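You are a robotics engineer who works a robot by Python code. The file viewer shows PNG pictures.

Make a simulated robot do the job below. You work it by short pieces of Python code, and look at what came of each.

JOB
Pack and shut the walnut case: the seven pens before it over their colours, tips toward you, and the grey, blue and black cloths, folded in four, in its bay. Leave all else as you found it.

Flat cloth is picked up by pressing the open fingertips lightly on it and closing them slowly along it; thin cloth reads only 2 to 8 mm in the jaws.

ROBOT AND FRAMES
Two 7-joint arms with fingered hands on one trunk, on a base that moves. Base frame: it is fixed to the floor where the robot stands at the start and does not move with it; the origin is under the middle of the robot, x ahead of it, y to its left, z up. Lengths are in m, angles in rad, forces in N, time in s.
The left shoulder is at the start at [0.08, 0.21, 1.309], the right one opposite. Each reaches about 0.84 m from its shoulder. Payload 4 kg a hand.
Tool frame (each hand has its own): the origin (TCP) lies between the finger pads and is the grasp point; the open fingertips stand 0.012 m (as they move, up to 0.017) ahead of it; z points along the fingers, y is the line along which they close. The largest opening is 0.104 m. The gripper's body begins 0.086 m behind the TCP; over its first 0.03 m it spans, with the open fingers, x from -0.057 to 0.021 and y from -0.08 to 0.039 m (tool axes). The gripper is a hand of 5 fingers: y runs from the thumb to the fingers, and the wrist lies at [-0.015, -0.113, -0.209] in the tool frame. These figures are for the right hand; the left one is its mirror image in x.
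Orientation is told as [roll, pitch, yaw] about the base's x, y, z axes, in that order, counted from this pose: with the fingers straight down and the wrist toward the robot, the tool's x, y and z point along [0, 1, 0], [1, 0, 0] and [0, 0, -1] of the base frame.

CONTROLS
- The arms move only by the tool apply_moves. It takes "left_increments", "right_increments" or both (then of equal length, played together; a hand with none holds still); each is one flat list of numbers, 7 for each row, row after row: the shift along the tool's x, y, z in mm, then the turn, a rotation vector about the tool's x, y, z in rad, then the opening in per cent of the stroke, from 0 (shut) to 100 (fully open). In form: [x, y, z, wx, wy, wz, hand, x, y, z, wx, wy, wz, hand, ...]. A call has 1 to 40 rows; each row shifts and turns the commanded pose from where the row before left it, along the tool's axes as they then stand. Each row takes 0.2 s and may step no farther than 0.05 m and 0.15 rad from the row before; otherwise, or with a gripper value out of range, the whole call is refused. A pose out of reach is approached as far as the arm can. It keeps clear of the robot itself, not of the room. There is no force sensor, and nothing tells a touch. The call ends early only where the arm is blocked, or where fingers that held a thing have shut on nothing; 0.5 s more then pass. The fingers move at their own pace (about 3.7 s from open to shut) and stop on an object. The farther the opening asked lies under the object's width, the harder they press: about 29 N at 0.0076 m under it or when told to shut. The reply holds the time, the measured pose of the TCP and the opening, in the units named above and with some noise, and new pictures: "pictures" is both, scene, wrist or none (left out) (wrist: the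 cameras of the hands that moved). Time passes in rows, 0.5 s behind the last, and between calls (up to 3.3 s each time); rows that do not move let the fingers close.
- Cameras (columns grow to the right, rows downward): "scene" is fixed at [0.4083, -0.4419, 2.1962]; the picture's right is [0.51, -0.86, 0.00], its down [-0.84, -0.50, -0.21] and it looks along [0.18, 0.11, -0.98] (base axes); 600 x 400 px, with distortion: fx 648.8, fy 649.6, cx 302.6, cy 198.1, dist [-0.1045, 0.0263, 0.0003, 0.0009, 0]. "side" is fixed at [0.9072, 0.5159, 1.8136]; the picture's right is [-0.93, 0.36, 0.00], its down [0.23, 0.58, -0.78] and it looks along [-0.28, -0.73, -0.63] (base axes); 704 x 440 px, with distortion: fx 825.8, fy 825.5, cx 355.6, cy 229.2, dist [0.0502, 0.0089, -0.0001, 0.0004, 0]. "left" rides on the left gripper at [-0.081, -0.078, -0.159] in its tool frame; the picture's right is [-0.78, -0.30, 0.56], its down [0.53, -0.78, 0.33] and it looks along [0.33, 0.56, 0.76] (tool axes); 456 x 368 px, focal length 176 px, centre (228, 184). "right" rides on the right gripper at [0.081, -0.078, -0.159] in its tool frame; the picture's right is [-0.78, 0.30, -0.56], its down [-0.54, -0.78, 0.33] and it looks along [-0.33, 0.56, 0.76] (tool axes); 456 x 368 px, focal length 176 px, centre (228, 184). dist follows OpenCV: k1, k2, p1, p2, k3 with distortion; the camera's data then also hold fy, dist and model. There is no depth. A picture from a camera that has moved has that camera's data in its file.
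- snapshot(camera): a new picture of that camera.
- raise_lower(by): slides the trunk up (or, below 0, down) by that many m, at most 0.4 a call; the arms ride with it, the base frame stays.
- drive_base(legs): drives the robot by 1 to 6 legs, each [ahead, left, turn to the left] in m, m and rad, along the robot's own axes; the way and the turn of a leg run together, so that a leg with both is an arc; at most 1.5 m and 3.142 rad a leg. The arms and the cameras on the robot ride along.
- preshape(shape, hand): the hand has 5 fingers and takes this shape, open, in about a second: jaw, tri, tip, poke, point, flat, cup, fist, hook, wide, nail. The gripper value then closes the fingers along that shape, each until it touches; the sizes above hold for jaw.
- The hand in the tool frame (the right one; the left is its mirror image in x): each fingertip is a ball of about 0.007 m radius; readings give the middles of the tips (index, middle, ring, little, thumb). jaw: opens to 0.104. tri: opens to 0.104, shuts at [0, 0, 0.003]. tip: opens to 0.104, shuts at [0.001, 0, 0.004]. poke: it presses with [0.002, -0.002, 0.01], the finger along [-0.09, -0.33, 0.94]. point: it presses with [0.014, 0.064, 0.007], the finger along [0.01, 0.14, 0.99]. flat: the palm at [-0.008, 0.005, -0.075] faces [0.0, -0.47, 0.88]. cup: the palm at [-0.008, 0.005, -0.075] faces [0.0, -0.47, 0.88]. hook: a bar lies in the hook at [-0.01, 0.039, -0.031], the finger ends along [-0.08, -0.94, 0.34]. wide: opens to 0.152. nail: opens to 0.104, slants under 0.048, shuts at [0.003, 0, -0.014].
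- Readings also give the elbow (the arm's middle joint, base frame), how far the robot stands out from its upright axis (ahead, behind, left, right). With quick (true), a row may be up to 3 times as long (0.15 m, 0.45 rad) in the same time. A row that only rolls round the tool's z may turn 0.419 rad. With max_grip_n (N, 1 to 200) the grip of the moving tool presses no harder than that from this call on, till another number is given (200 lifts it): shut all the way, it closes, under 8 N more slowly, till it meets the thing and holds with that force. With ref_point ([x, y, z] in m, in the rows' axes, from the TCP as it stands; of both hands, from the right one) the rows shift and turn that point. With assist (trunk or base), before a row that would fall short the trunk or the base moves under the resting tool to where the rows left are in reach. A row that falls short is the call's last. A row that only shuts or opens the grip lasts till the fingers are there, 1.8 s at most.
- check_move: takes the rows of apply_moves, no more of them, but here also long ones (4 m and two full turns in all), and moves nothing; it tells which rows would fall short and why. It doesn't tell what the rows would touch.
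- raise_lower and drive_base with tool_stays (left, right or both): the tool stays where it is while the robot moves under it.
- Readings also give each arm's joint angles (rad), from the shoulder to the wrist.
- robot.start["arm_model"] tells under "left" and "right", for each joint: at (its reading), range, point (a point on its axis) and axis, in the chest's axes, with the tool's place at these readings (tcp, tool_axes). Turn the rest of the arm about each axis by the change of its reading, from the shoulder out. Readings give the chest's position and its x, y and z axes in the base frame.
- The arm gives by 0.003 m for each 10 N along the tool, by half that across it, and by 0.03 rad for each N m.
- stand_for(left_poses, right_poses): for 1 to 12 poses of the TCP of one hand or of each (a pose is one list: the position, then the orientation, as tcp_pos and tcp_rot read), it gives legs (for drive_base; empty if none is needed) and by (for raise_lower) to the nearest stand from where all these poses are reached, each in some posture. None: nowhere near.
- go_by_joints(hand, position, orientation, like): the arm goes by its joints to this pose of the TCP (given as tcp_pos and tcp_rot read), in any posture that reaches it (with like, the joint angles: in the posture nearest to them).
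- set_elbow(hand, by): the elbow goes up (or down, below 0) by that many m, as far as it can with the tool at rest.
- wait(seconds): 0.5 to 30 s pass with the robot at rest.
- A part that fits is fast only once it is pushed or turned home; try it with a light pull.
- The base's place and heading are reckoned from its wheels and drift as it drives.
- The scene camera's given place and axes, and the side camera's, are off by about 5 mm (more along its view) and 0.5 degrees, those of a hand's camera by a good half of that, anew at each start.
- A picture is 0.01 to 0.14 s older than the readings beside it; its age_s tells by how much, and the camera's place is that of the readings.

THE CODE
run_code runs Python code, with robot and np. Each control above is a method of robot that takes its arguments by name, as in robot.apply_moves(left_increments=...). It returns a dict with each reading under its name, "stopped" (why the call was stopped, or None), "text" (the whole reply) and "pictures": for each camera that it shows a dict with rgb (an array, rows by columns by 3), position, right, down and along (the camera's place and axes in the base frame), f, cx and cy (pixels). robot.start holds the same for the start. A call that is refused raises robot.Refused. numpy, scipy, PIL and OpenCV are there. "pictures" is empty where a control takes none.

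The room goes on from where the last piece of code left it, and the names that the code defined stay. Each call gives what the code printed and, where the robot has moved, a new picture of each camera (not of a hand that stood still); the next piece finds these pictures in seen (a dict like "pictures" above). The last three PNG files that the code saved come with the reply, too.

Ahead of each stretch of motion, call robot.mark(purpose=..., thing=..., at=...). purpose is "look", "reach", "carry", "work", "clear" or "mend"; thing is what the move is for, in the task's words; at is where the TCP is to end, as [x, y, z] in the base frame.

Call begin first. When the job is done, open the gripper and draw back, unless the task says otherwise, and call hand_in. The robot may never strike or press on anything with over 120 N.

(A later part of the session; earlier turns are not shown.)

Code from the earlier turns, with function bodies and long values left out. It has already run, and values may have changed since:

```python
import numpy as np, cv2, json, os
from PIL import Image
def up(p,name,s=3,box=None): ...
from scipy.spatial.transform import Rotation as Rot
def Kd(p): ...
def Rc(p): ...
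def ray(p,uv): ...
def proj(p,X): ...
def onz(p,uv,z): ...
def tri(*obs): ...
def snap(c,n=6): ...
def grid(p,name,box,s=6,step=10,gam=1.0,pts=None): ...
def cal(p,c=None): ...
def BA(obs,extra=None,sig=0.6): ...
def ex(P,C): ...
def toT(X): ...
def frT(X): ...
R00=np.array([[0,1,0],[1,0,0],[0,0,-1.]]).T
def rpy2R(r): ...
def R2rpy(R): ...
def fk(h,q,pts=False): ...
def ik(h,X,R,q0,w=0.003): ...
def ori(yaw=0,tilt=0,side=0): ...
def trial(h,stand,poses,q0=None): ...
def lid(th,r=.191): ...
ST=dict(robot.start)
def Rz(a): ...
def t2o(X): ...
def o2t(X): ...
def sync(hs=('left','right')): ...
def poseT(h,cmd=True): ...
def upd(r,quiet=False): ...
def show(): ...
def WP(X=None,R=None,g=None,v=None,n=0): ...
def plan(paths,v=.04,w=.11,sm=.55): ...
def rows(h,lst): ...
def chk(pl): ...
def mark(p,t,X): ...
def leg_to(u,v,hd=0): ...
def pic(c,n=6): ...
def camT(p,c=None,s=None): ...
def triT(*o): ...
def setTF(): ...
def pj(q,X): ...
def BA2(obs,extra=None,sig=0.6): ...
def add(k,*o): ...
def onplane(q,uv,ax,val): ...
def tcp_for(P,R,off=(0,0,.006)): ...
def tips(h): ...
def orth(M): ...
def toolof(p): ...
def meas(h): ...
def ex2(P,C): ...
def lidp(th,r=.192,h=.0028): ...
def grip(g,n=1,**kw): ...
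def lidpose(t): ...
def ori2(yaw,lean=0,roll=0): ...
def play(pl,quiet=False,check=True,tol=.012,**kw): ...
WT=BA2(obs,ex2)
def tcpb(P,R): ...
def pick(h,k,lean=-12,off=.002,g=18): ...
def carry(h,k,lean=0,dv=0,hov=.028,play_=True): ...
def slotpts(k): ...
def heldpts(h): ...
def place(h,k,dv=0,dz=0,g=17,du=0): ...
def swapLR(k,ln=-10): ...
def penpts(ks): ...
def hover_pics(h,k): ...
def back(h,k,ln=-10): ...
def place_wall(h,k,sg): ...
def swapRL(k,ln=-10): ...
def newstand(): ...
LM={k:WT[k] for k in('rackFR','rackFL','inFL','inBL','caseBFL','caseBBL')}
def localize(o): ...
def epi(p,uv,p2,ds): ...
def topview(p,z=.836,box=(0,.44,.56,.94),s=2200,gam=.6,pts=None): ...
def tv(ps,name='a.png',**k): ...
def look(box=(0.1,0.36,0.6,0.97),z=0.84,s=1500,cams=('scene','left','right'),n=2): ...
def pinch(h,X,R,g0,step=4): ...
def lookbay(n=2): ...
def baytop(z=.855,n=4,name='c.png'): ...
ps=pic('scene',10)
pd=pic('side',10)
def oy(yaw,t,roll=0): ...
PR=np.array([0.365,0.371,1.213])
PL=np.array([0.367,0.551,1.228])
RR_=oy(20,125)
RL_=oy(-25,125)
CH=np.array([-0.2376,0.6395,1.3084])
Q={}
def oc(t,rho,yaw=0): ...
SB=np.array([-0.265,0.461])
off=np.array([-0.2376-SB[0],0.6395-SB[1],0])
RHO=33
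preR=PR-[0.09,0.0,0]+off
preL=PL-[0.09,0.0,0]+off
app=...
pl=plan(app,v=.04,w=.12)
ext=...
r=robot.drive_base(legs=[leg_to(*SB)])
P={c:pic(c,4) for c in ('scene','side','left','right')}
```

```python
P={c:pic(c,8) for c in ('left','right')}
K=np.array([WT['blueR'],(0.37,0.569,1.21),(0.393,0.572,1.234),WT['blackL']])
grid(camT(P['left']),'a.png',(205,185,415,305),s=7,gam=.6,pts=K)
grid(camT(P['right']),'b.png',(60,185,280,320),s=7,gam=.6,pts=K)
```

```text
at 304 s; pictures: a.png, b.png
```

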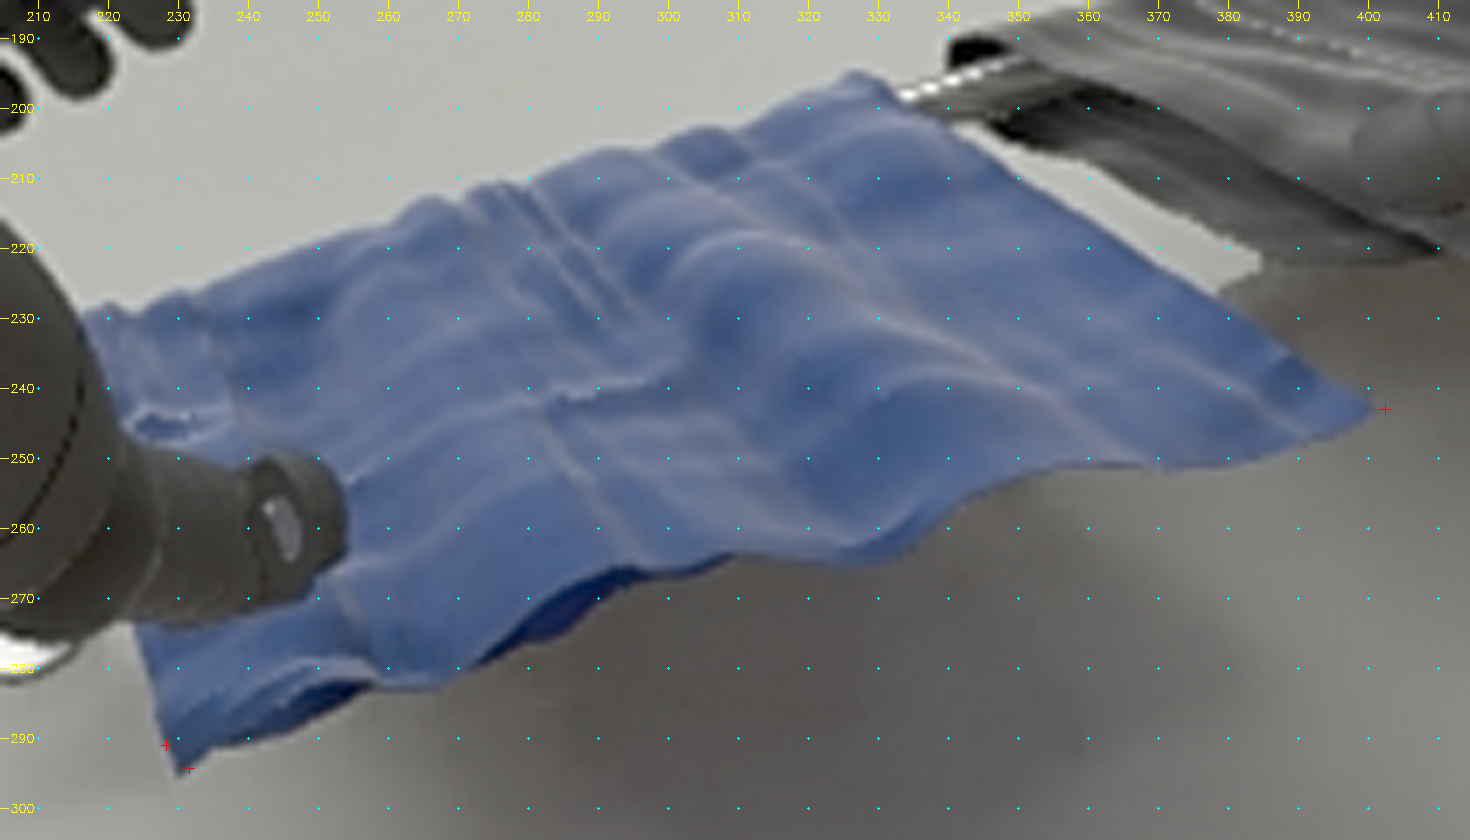

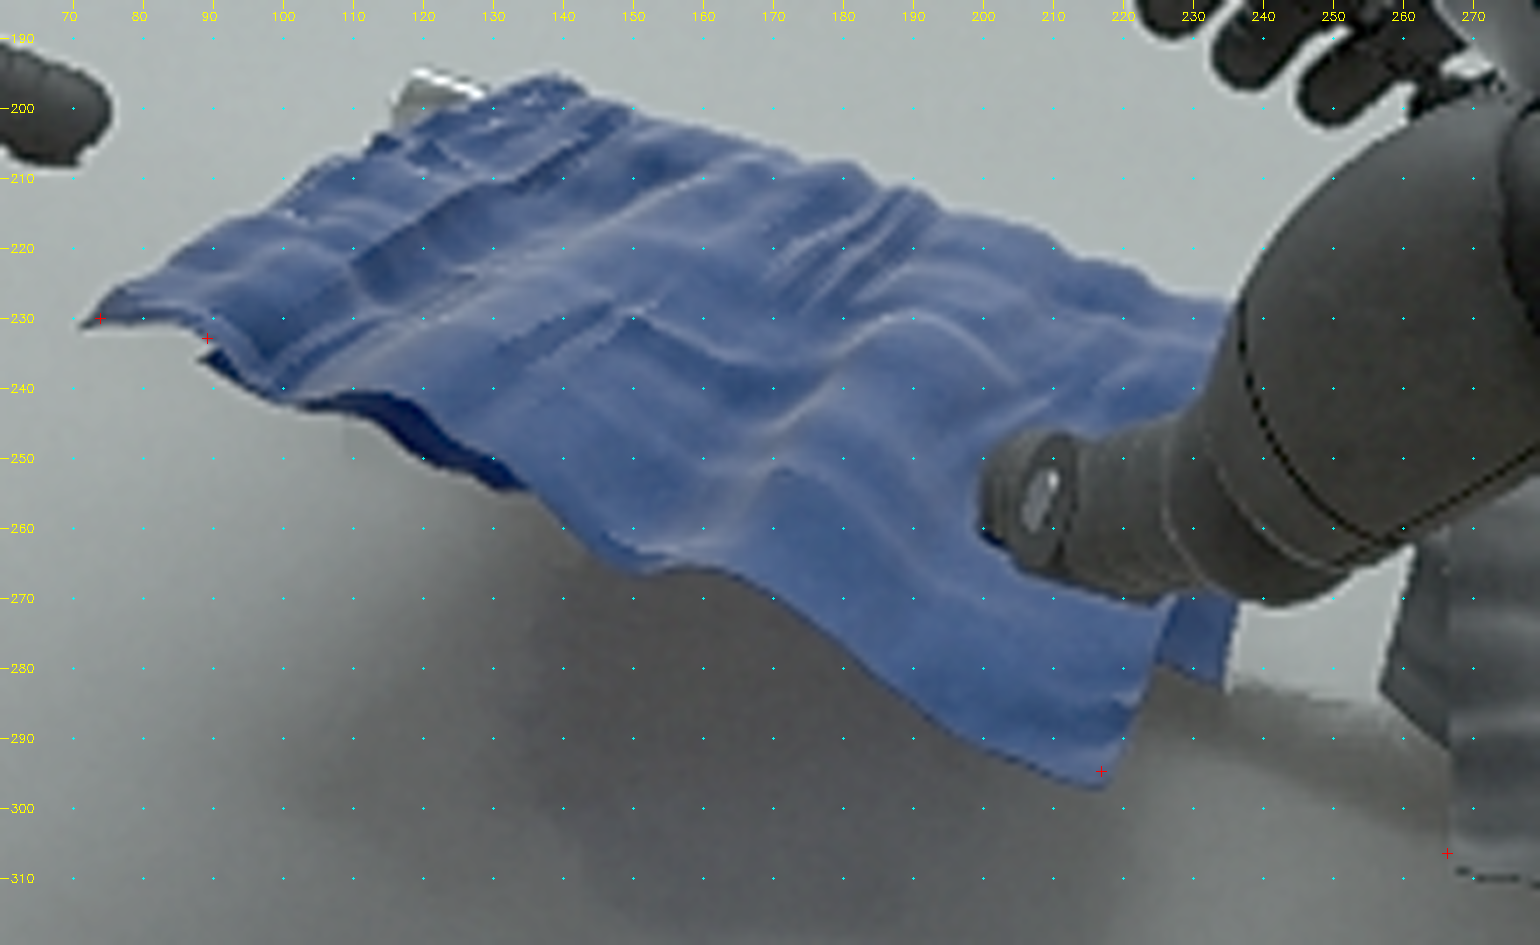

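```python
L,Rr=P['left'],P['right']
print('R corner',triT((L,(401.5,243)),(Rr,(217.5,297.5))))
print('L corner',triT((L,(229.8,295.7)),(Rr,(71,231.2))))
print('L corner w side',triT((Rr,(71,231.2)),(pd,(84.3,265))))
print('R corner w scene',triT((L,(401.5,243)),(Rr,(217.5,297.5)),(ps,(451.5,71))))
print('back L',triT((Rr,(87.8,236)),(pd,(60,252.5))))
print('back R',triT((Rr,(234.5,283)),(ps,(478,50.5))))
print('mid',triT((L,(329,266)),(Rr,(151,266.5))), triT((L,(266,283)),(Rr,(100,241))))
for uv in [(200,291.5),(190,286),(180,279)]: print(onplane(camT(Rr),uv,2,1.194))
for uv in [(80,230),(88,230.5)]: print(onplane(camT(Rr),uv,2,1.208))
```

```text
R corner (array([0.3698, 0.3492, 1.1935]), [array([0.8, 1. ]), array([ 0.4, -1.3])])
L corner (array([0.3711, 0.5714, 1.2087]), [array([0.2, 0.9]), array([ 0.5, -0.6])])
L corner w side (array([0.3701, 0.5686, 1.2076]), [array([ 1.3, -0.2]), array([0.3, 1.2])])
R corner w scene (array([0.367 , 0.3502, 1.1915]), [array([2.3, 0.5]), array([-0.4, -1.7]), array([ 0.4, -0.6])])
back L (array([0.3915, 0.5655, 1.2276]), [array([ 0.9, -0.2]), array([0.1, 1. ])])
back R (array([0.3967, 0.333 , 1.2424]), [array([-0.8, -0.3]), array([0.6, 0.5])])
mid (array([0.3774, 0.4435, 1.2054]), [array([0.2, 0.3]), array([ 0.2, -0.3])]) (array([0.3724, 0.5261, 1.2101]), [array([0., 0.]), array([ 0., -0.])])
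[0.3738 0.3711 1.194 ]
[0.3711 0.3844 1.194 ]
[0.3661 0.3981 1.194 ]
[0.3637 0.5557 1.208 ]
[0.3595 0.5424 1.208 ]
at 304 s; pictures: none, as the robot has not moved
```

```python
PR=np.array([0.372,0.368,1.212]); PL=np.array([0.366,0.553,1.226])
RgR=oc(124,36); RgL=oc(124,-37)
TR=tcp_for(PR,RgR,(0,0,.004)); TL=tcp_for(PL,RgL,(0,0,.004))
mark('reach','blue cloth',TR)
e=np.array([1,0,0.])
play(plan({'right':[WP(TR-.03*e+[0,0,-.003],RgR,g=65,v=.025),WP(TR+.006*e+[0,0,-.002],v=.012),WP(TR+.004*e,g=32,n=5)],
           'left':[WP(TL-.03*e+[0,0,-.003],RgL,g=65,v=.025),WP(TL+.006*e+[0,0,-.002],v=.012),WP(TL+.004*e,g=32,n=5)]}))
def lookrail(n=2):
    P={c:pic(c,n) for c in ('left','right','side')}
    g=lambda im,s:cv2.resize((255*(im/255.)**.65).astype(np.uint8),None,fx=s,fy=s,interpolation=cv2.INTER_CUBIC)
    Image.fromarray(np.hstack([g(P['left']['rgb'][110:300,150:370],4),g(P['right']['rgb'][110:300,86:306],4)])).save('a.png')
    Image.fromarray(g(P['side']['rgb'][0:330,10:230],3)).save('b.png'); return P
P=lookrail(); print(tips('left').round(3),tips('right').round(3))
```

```text
left T [0.3678 0.5564 1.224 ] dcmd mm [ 0.4  1.  -0.2] rot err 0.005 gap 0.0317 q [-0.02  0.71  0.15  0.72  2.52 -1.55 -2.62] elb [-0.    0.67  1.07]
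right T [0.3735 0.3663 1.2101] dcmd mm [ 0.2  0.7 -0. ] rot err 0.004 gap 0.025 q [-0.03  0.74  0.2   0.61  2.5  -1.61 -2.64] elb [0.   0.26 1.08]
t 307.6 chest [-0.26    0.4641  1.3091]
[[0.355 0.55  1.242]
 [0.363 0.562 1.248]
 [0.369 0.578 1.253]
 [0.367 0.599 1.254]
 [0.384 0.554 1.204]] [[0.363 0.373 1.226]
 [0.37  0.359 1.232]
 [0.379 0.343 1.23 ]
 [0.377 0.325 1.233]
 [0.386 0.368 1.195]]
at 308 s; pictures: scene, right, left, side, a.png, b.png
```

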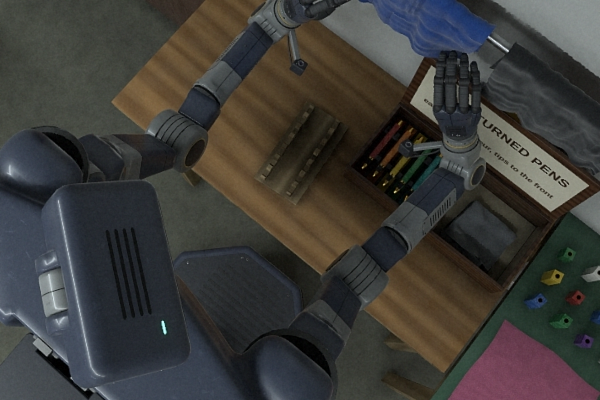

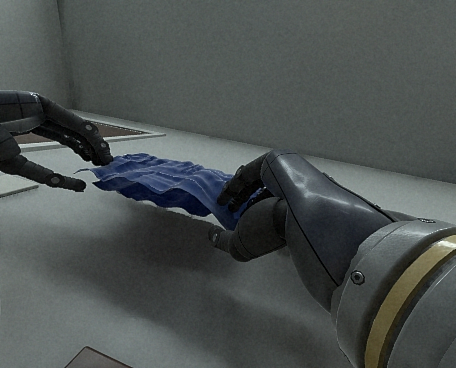

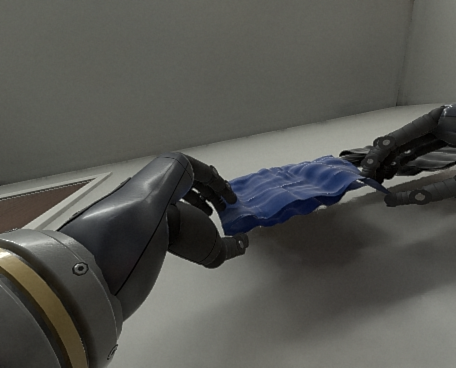

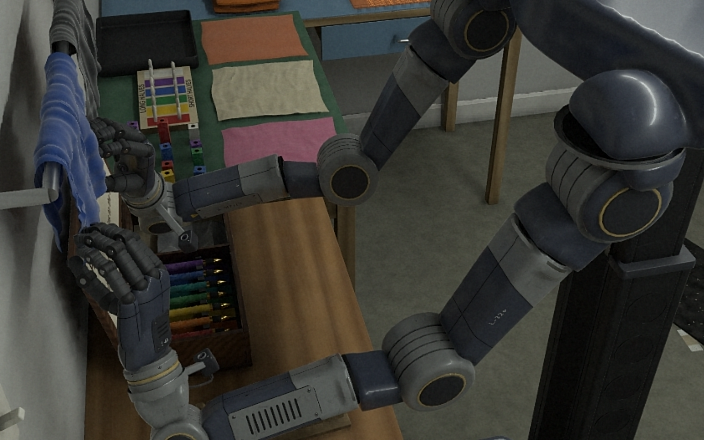

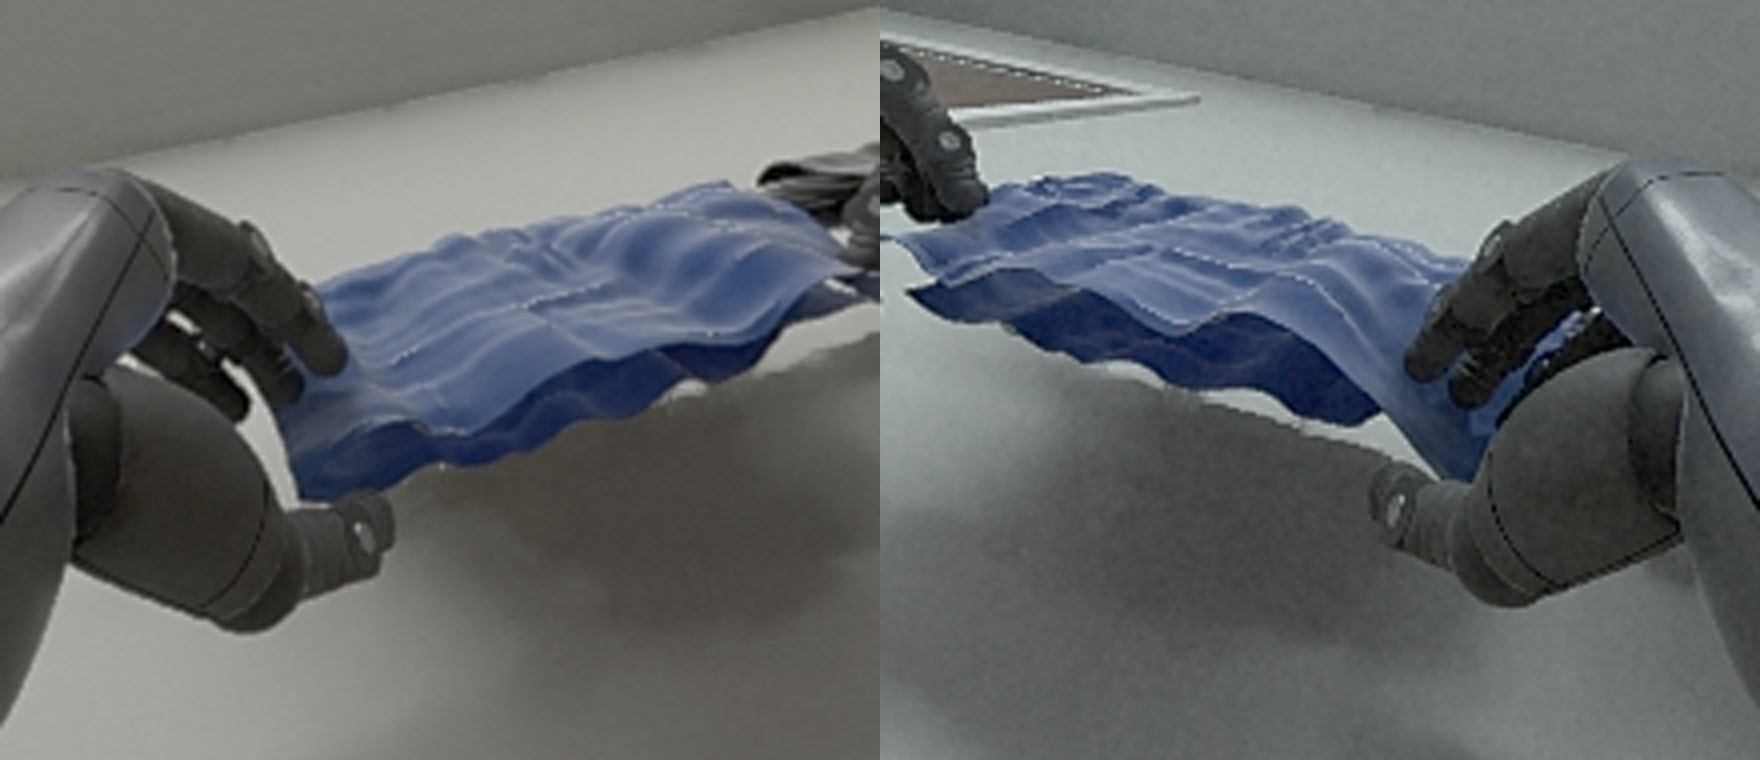

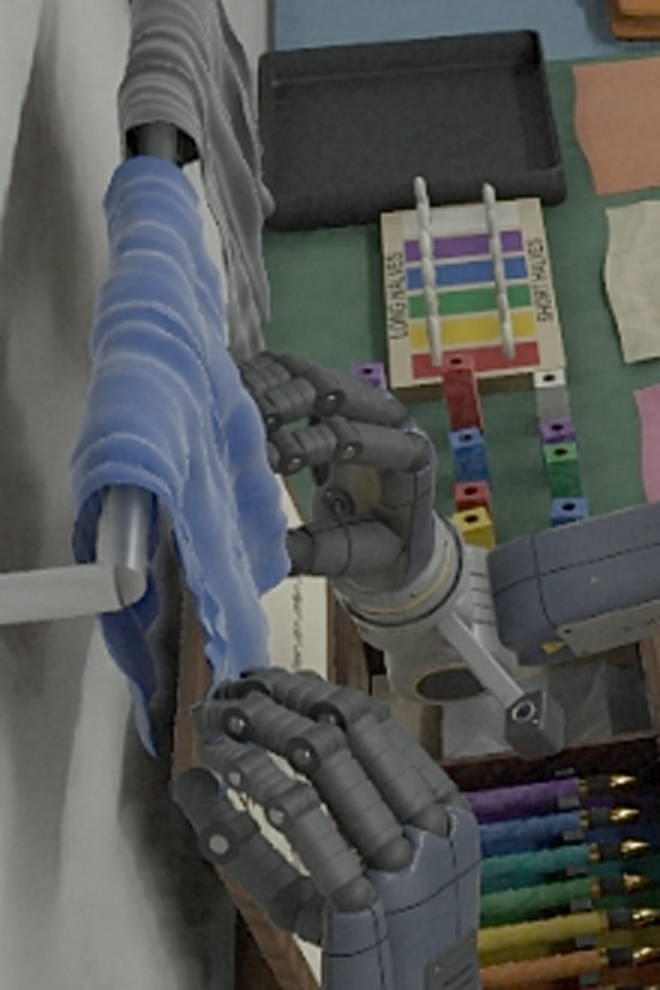

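```python
seqR=[(TR+[.004,0,.004],RgR,30),(TR+[.002,0,.004],RgR,20),(TR+[0,0,.003],RgR,12),(TR+[-.002,0,.002],RgR,0),(TR+[-.002,0,.002],RgR,0),(TR+[-.002,0,.002],RgR,0)]
seqL=[(TL+[.004,0,.005],RgL,30),(TL+[.002,0,.005],RgL,20),(TL+[0,0,.004],RgL,12),(TL+[-.002,0,.003],RgL,0),(TL+[-.002,0,.003],RgL,0),(TL+[-.002,0,.003],RgL,0)]
try: play({'right':seqR,'left':seqL},max_grip_n=200)
except RuntimeError as e_: print(e_)
P=lookrail(); print(tips('left').round(3),tips('right').round(3))
```

```text
left T [0.362  0.5569 1.2267] dcmd mm [ 0.6  1.5 -0.5] rot err 0.005 gap 0.0 q [-0.05  0.69  0.24  0.77  2.47 -1.54 -2.58] elb [-0.01  0.66  1.06]
right T [0.368  0.3665 1.2117] dcmd mm [ 0.7  0.9 -0.5] rot err 0.004 gap 0.0057 q [-0.03  0.72  0.2   0.66  2.5  -1.59 -2.63] elb [-0.    0.26  1.07]
t 309.3 chest [-0.2601  0.4641  1.3084]
[[0.358 0.549 1.234]
 [0.369 0.562 1.235]
 [0.374 0.58  1.238]
 [0.373 0.599 1.24 ]
 [0.368 0.554 1.222]] [[0.362 0.376 1.213]
 [0.371 0.359 1.224]
 [0.378 0.345 1.226]
 [0.377 0.325 1.227]
 [0.362 0.364 1.214]]
at 311 s; pictures: scene, right, left, side, a.png, b.png
```

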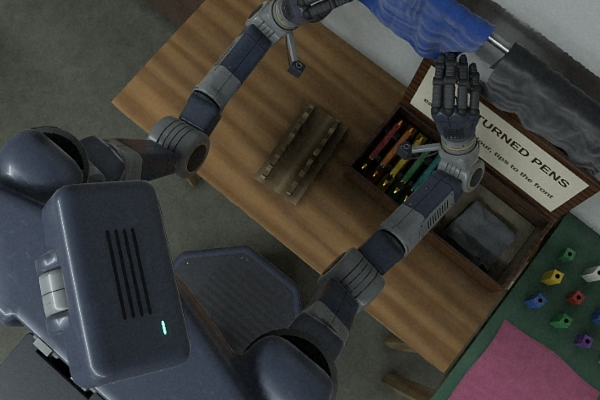

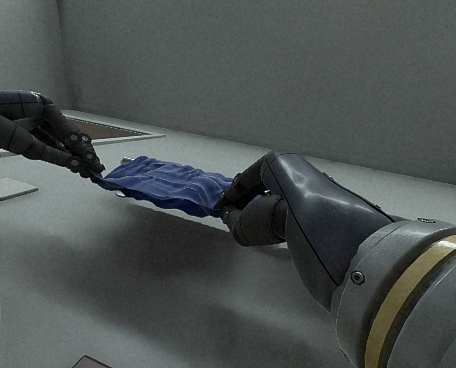

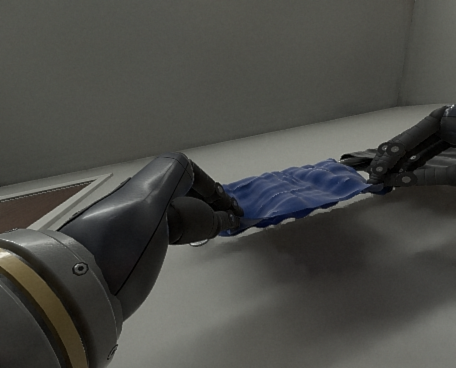

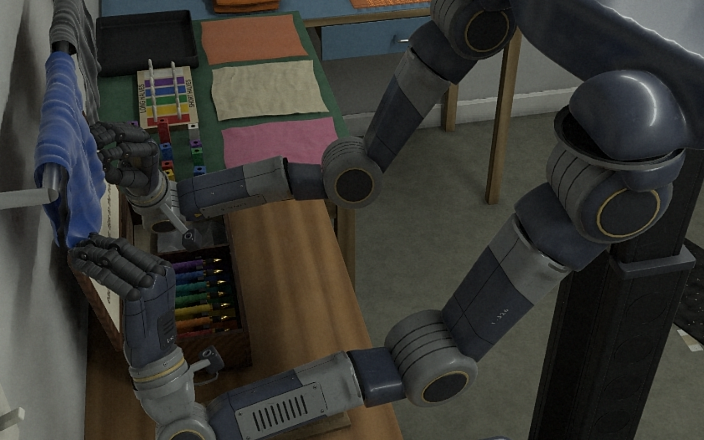

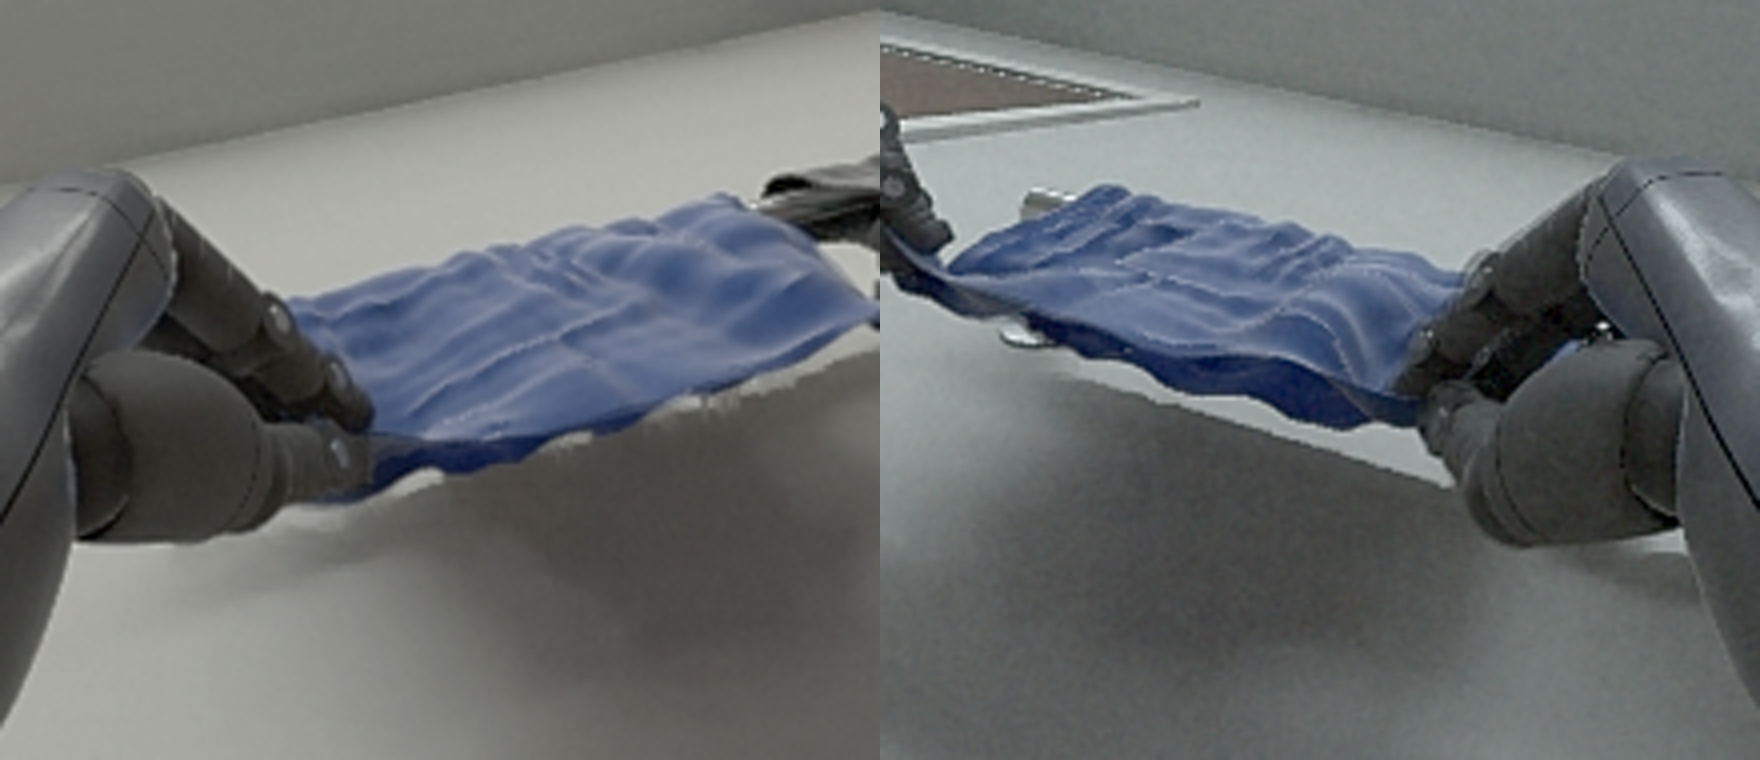

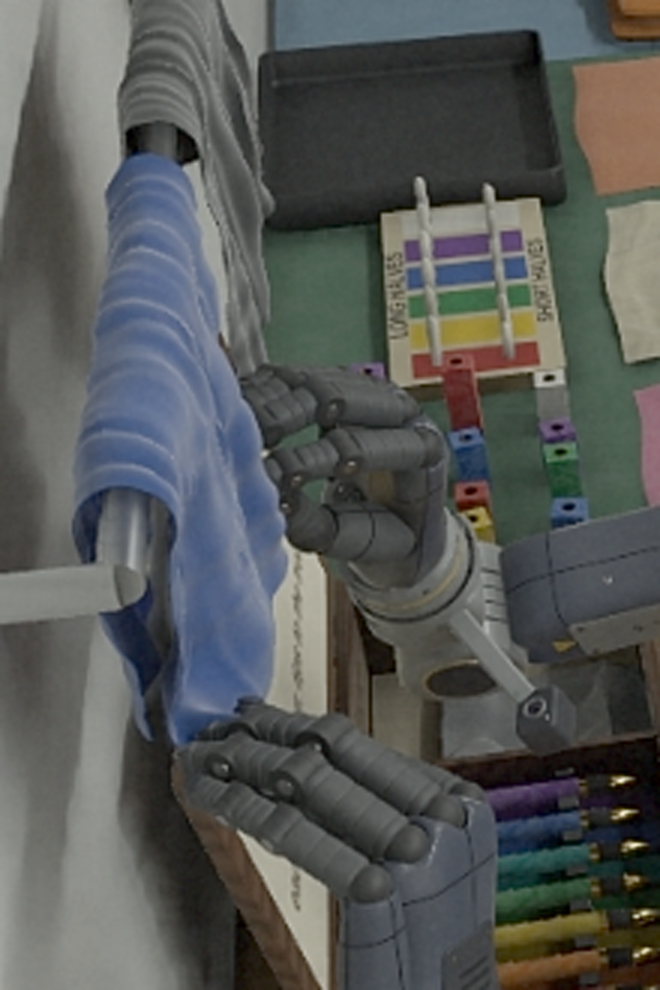

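```python
mark('carry','blue cloth',[0.22,0.37,1.15])
play(plan({'right':[WP([0.305,0.366,1.21],oc(108,35),g=0,v=.015)],'left':[WP([0.305,0.557,1.215],oc(108,-35),g=0,v=.015)]}))
P=lookrail(); print(tips('left').round(3),tips('right').round(3))
```

```text
left T [0.304  0.5577 1.2152] dcmd mm [-1.   0.7  0.2] rot err 0.003 gap 0.0 q [-0.15  0.3   0.26  1.35  2.48 -1.11 -2.36] elb [-0.12  0.66  1.02]
right T [0.3049 0.366  1.21  ] dcmd mm [-0.1  0.  -0. ] rot err 0.005 gap 0.0013 q [-0.12  0.3   0.22  1.33  2.49 -1.13 -2.36] elb [-0.11  0.27  1.02]
t 313.3 chest [-0.261   0.4641  1.3084]
[[0.302 0.549 1.219]
 [0.313 0.564 1.218]
 [0.319 0.58  1.22 ]
 [0.318 0.599 1.222]
 [0.307 0.556 1.215]] [[0.302 0.373 1.217]
 [0.312 0.36  1.223]
 [0.319 0.344 1.217]
 [0.318 0.324 1.22 ]
 [0.301 0.363 1.216]]
at 314 s; pictures: scene, right, left, side, a.png, b.png
```

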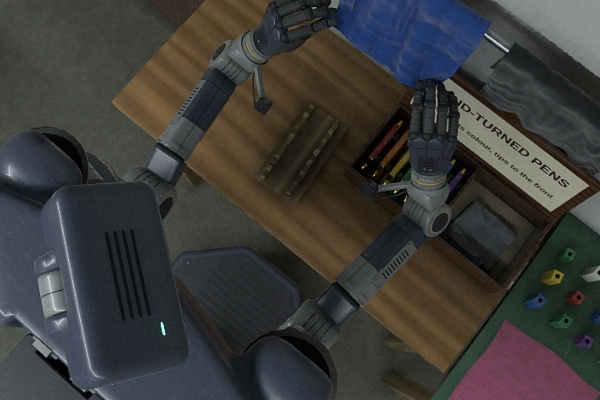

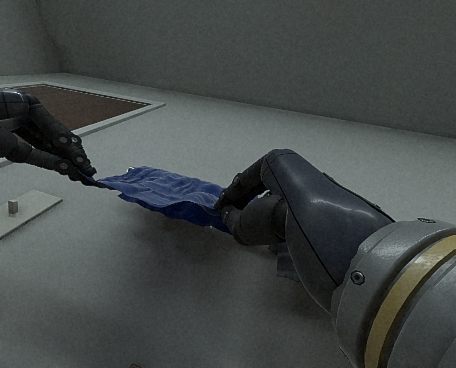

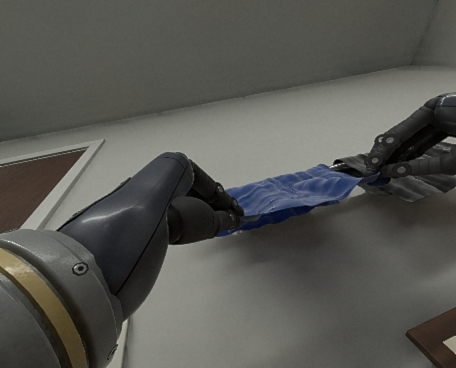

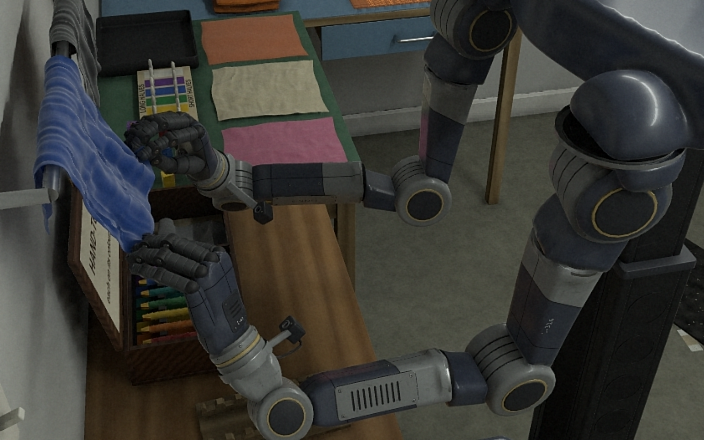

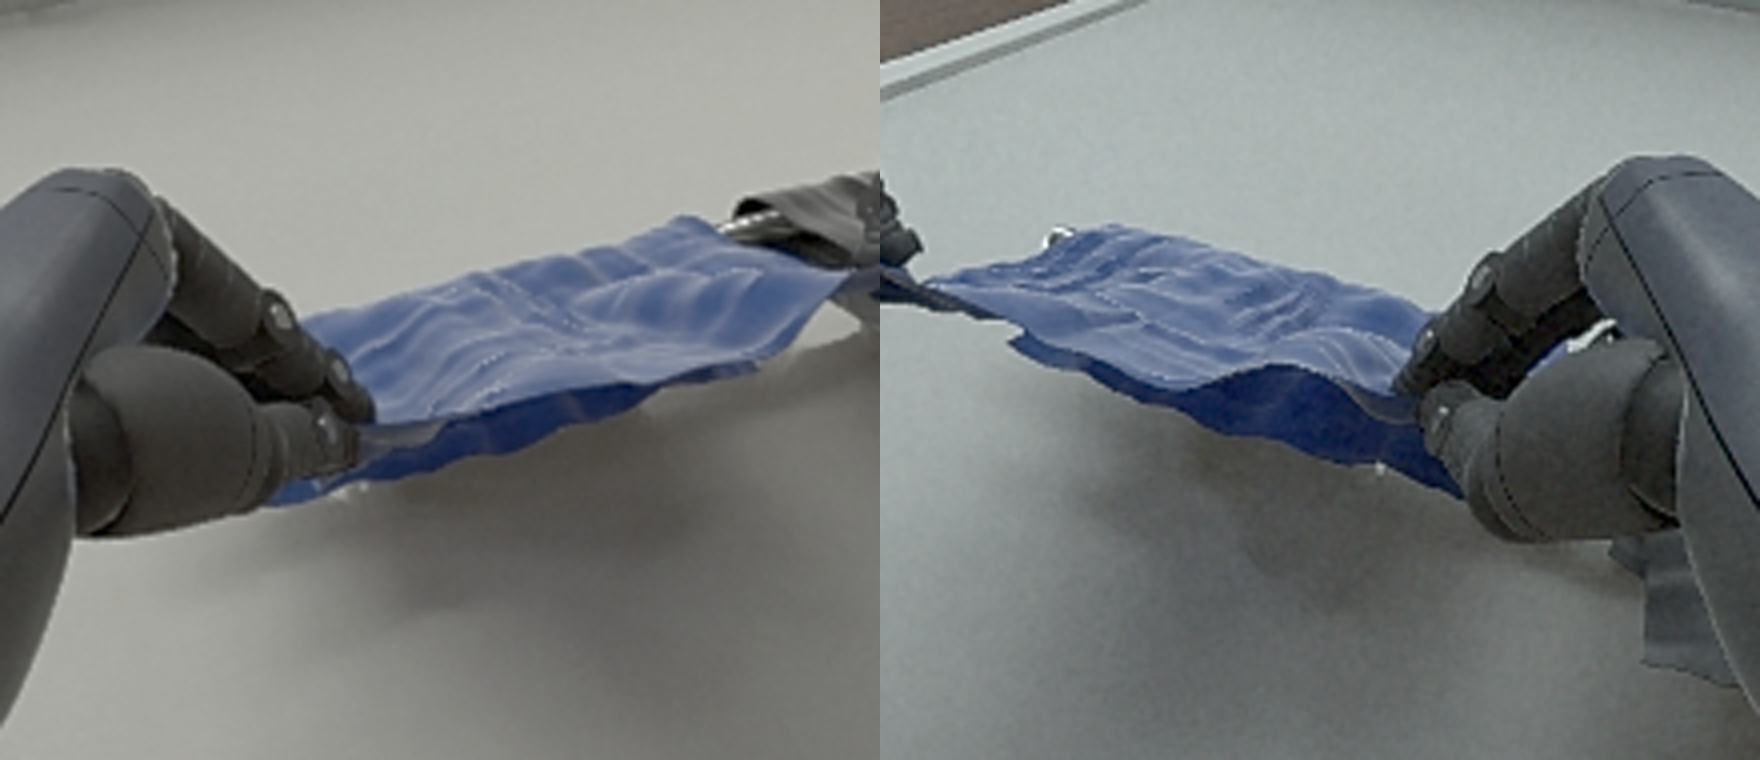

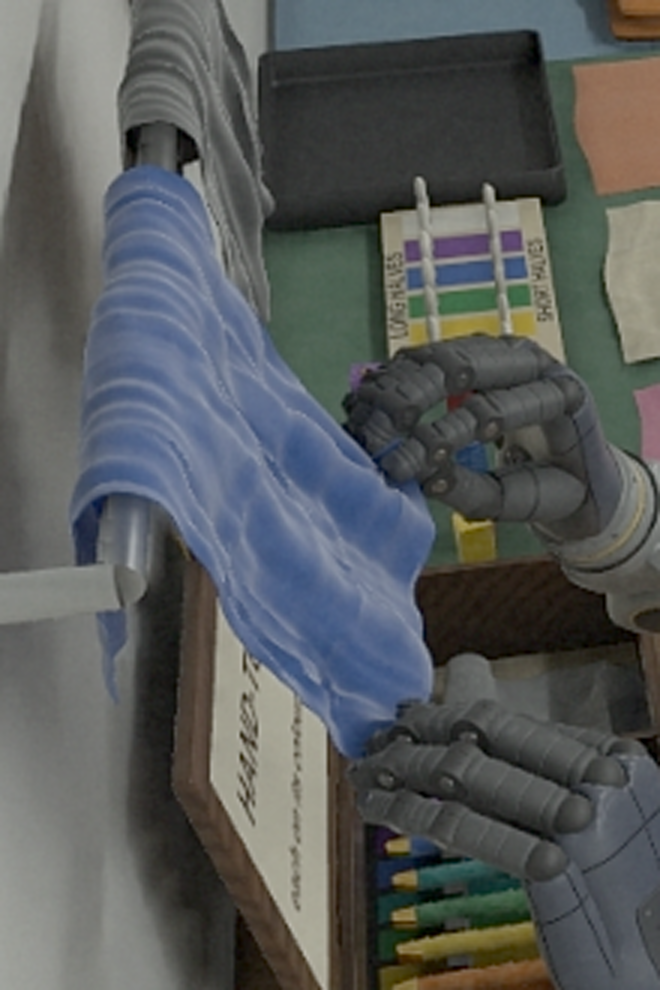

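```python
pl=plan({'right':[WP([0.245,0.364,1.195],oc(80,35),g=0,v=.018),WP([0.20,0.364,1.175],oc(50,33),v=.018),WP([0.205,0.364,1.16],oc(15,28))],
         'left':[WP([0.245,0.559,1.195],oc(80,-35),g=0,v=.018),WP([0.20,0.559,1.175],oc(50,-33),v=.018),WP([0.205,0.559,1.16],oc(15,-28))]},w=.10)
play(pl)
P=lookrail(1); print(tips('left').round(3),tips('right').round(3))
```

```text
left T [0.205  0.5596 1.1603] dcmd mm [-0.   0.6  0.3] rot err 0.007 gap 0.0 q [-0.16  0.43  0.17  2.23  0.34 -1.69  0.3 ] elb [-0.08  0.65  1.03]
right T [0.205  0.3643 1.1602] dcmd mm [0.  0.3 0.2] rot err 0.006 gap 0.0013 q [-0.13  0.44  0.14  2.22  0.35 -1.7   0.3 ] elb [-0.08  0.27  1.03]
t 318.3 chest [-0.2614  0.4641  1.3084]
[[0.212 0.551 1.161]
 [0.208 0.567 1.152]
 [0.208 0.584 1.148]
 [0.21  0.603 1.151]
 [0.206 0.558 1.157]] [[0.213 0.371 1.162]
 [0.217 0.357 1.154]
 [0.21  0.34  1.149]
 [0.213 0.321 1.152]
 [0.211 0.361 1.164]]
at 319 s; pictures: scene, right, left, side, a.png, b.png
```

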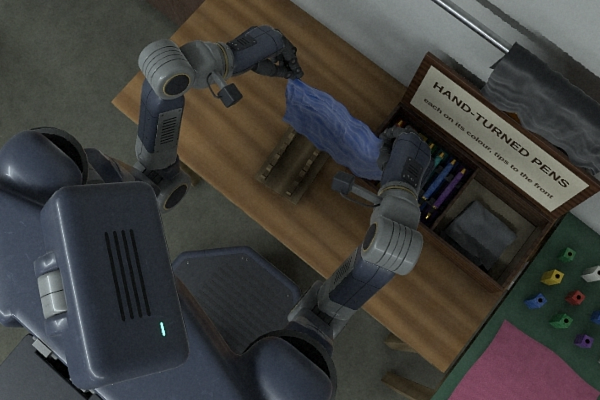

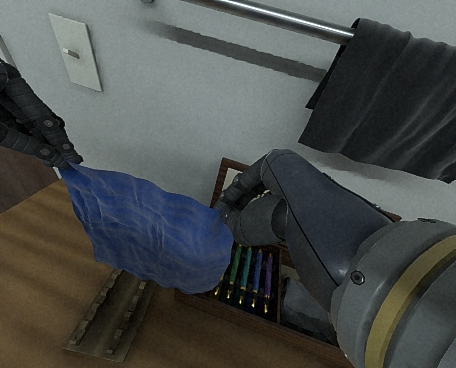

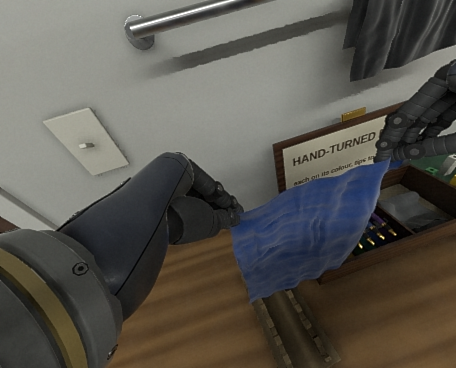

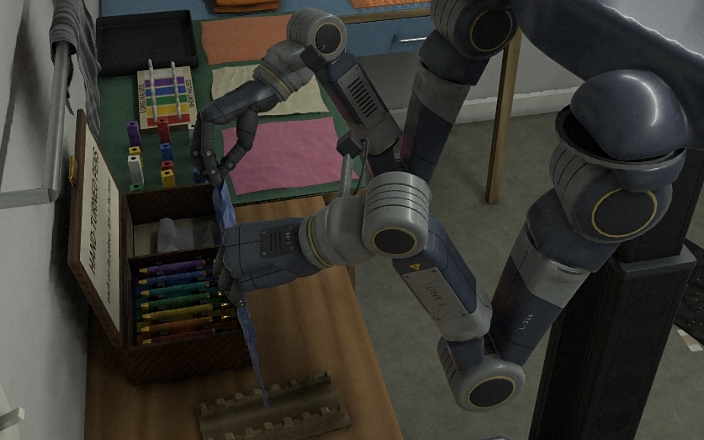

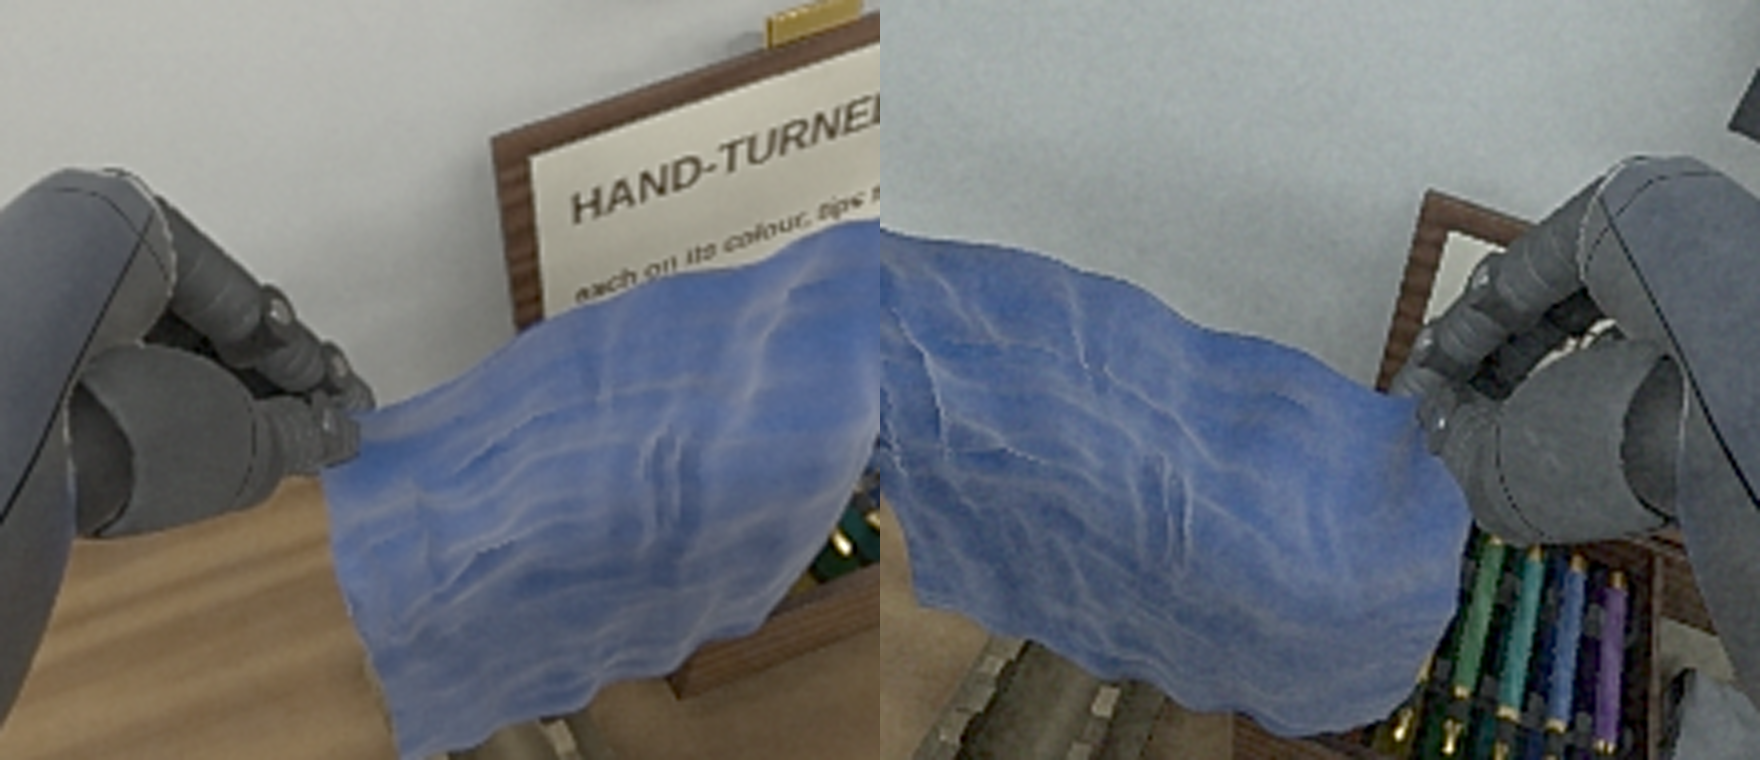

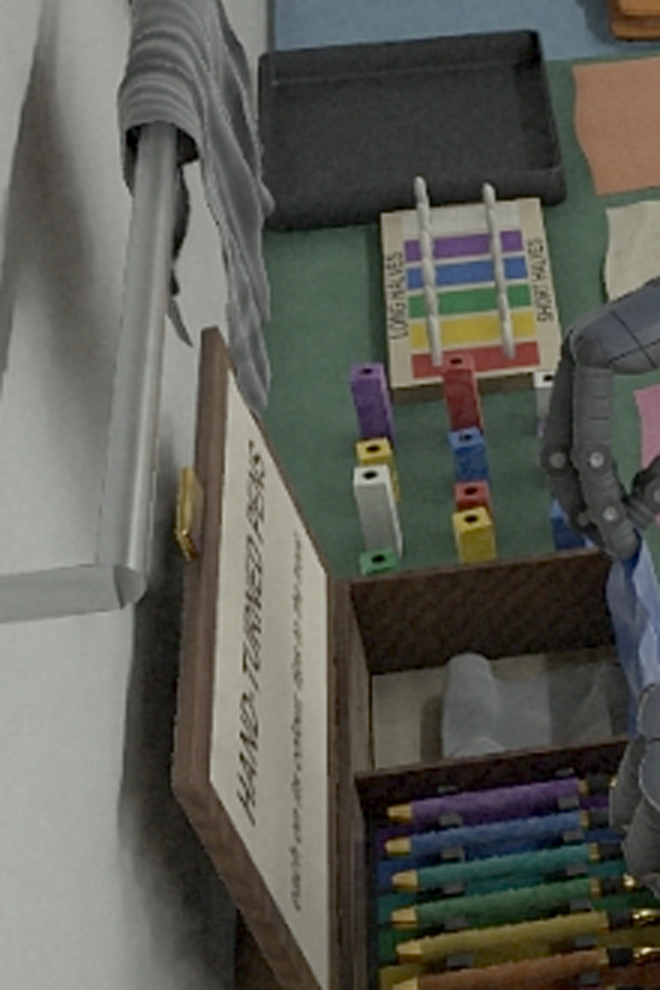

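```python
mark('carry','blue cloth',[0.335,0.68,1.07])
r=robot.drive_base(legs=[leg_to(-0.238,0.64)]); upd(r,True); newstand()
P={c:pic(c,1) for c in ('left','right')}
K=np.array([LM[k] for k in ('rackFR','rackFL','rackBL','inFL','inBL','caseBFL','caseBBL','tFL')])
grid(camT(P['left']),'a.png',(200,150,456,368),s=5,gam=.6,pts=K)
grid(camT(P['right']),'b.png',(0,150,300,368),s=5,gam=.6,pts=K)
```

```text
left T [0.2333 0.7328 1.1604] dcmd mm [0. 0. 0.] rot err 0.000 gap 0.0 q [-0.16  0.44  0.17  2.22  0.34 -1.7   0.3 ] elb [-0.05  0.82  1.03]
right T [0.2332 0.5363 1.1608] dcmd mm [0. 0. 0.] rot err 0.000 gap 0.0013 q [-0.13  0.44  0.14  2.22  0.35 -1.7   0.3 ] elb [-0.05  0.44  1.03]
t 320.6 chest [-0.233   0.6363  1.3084]
at 321 s; pictures: scene, right, left, side, a.png, b.png
```

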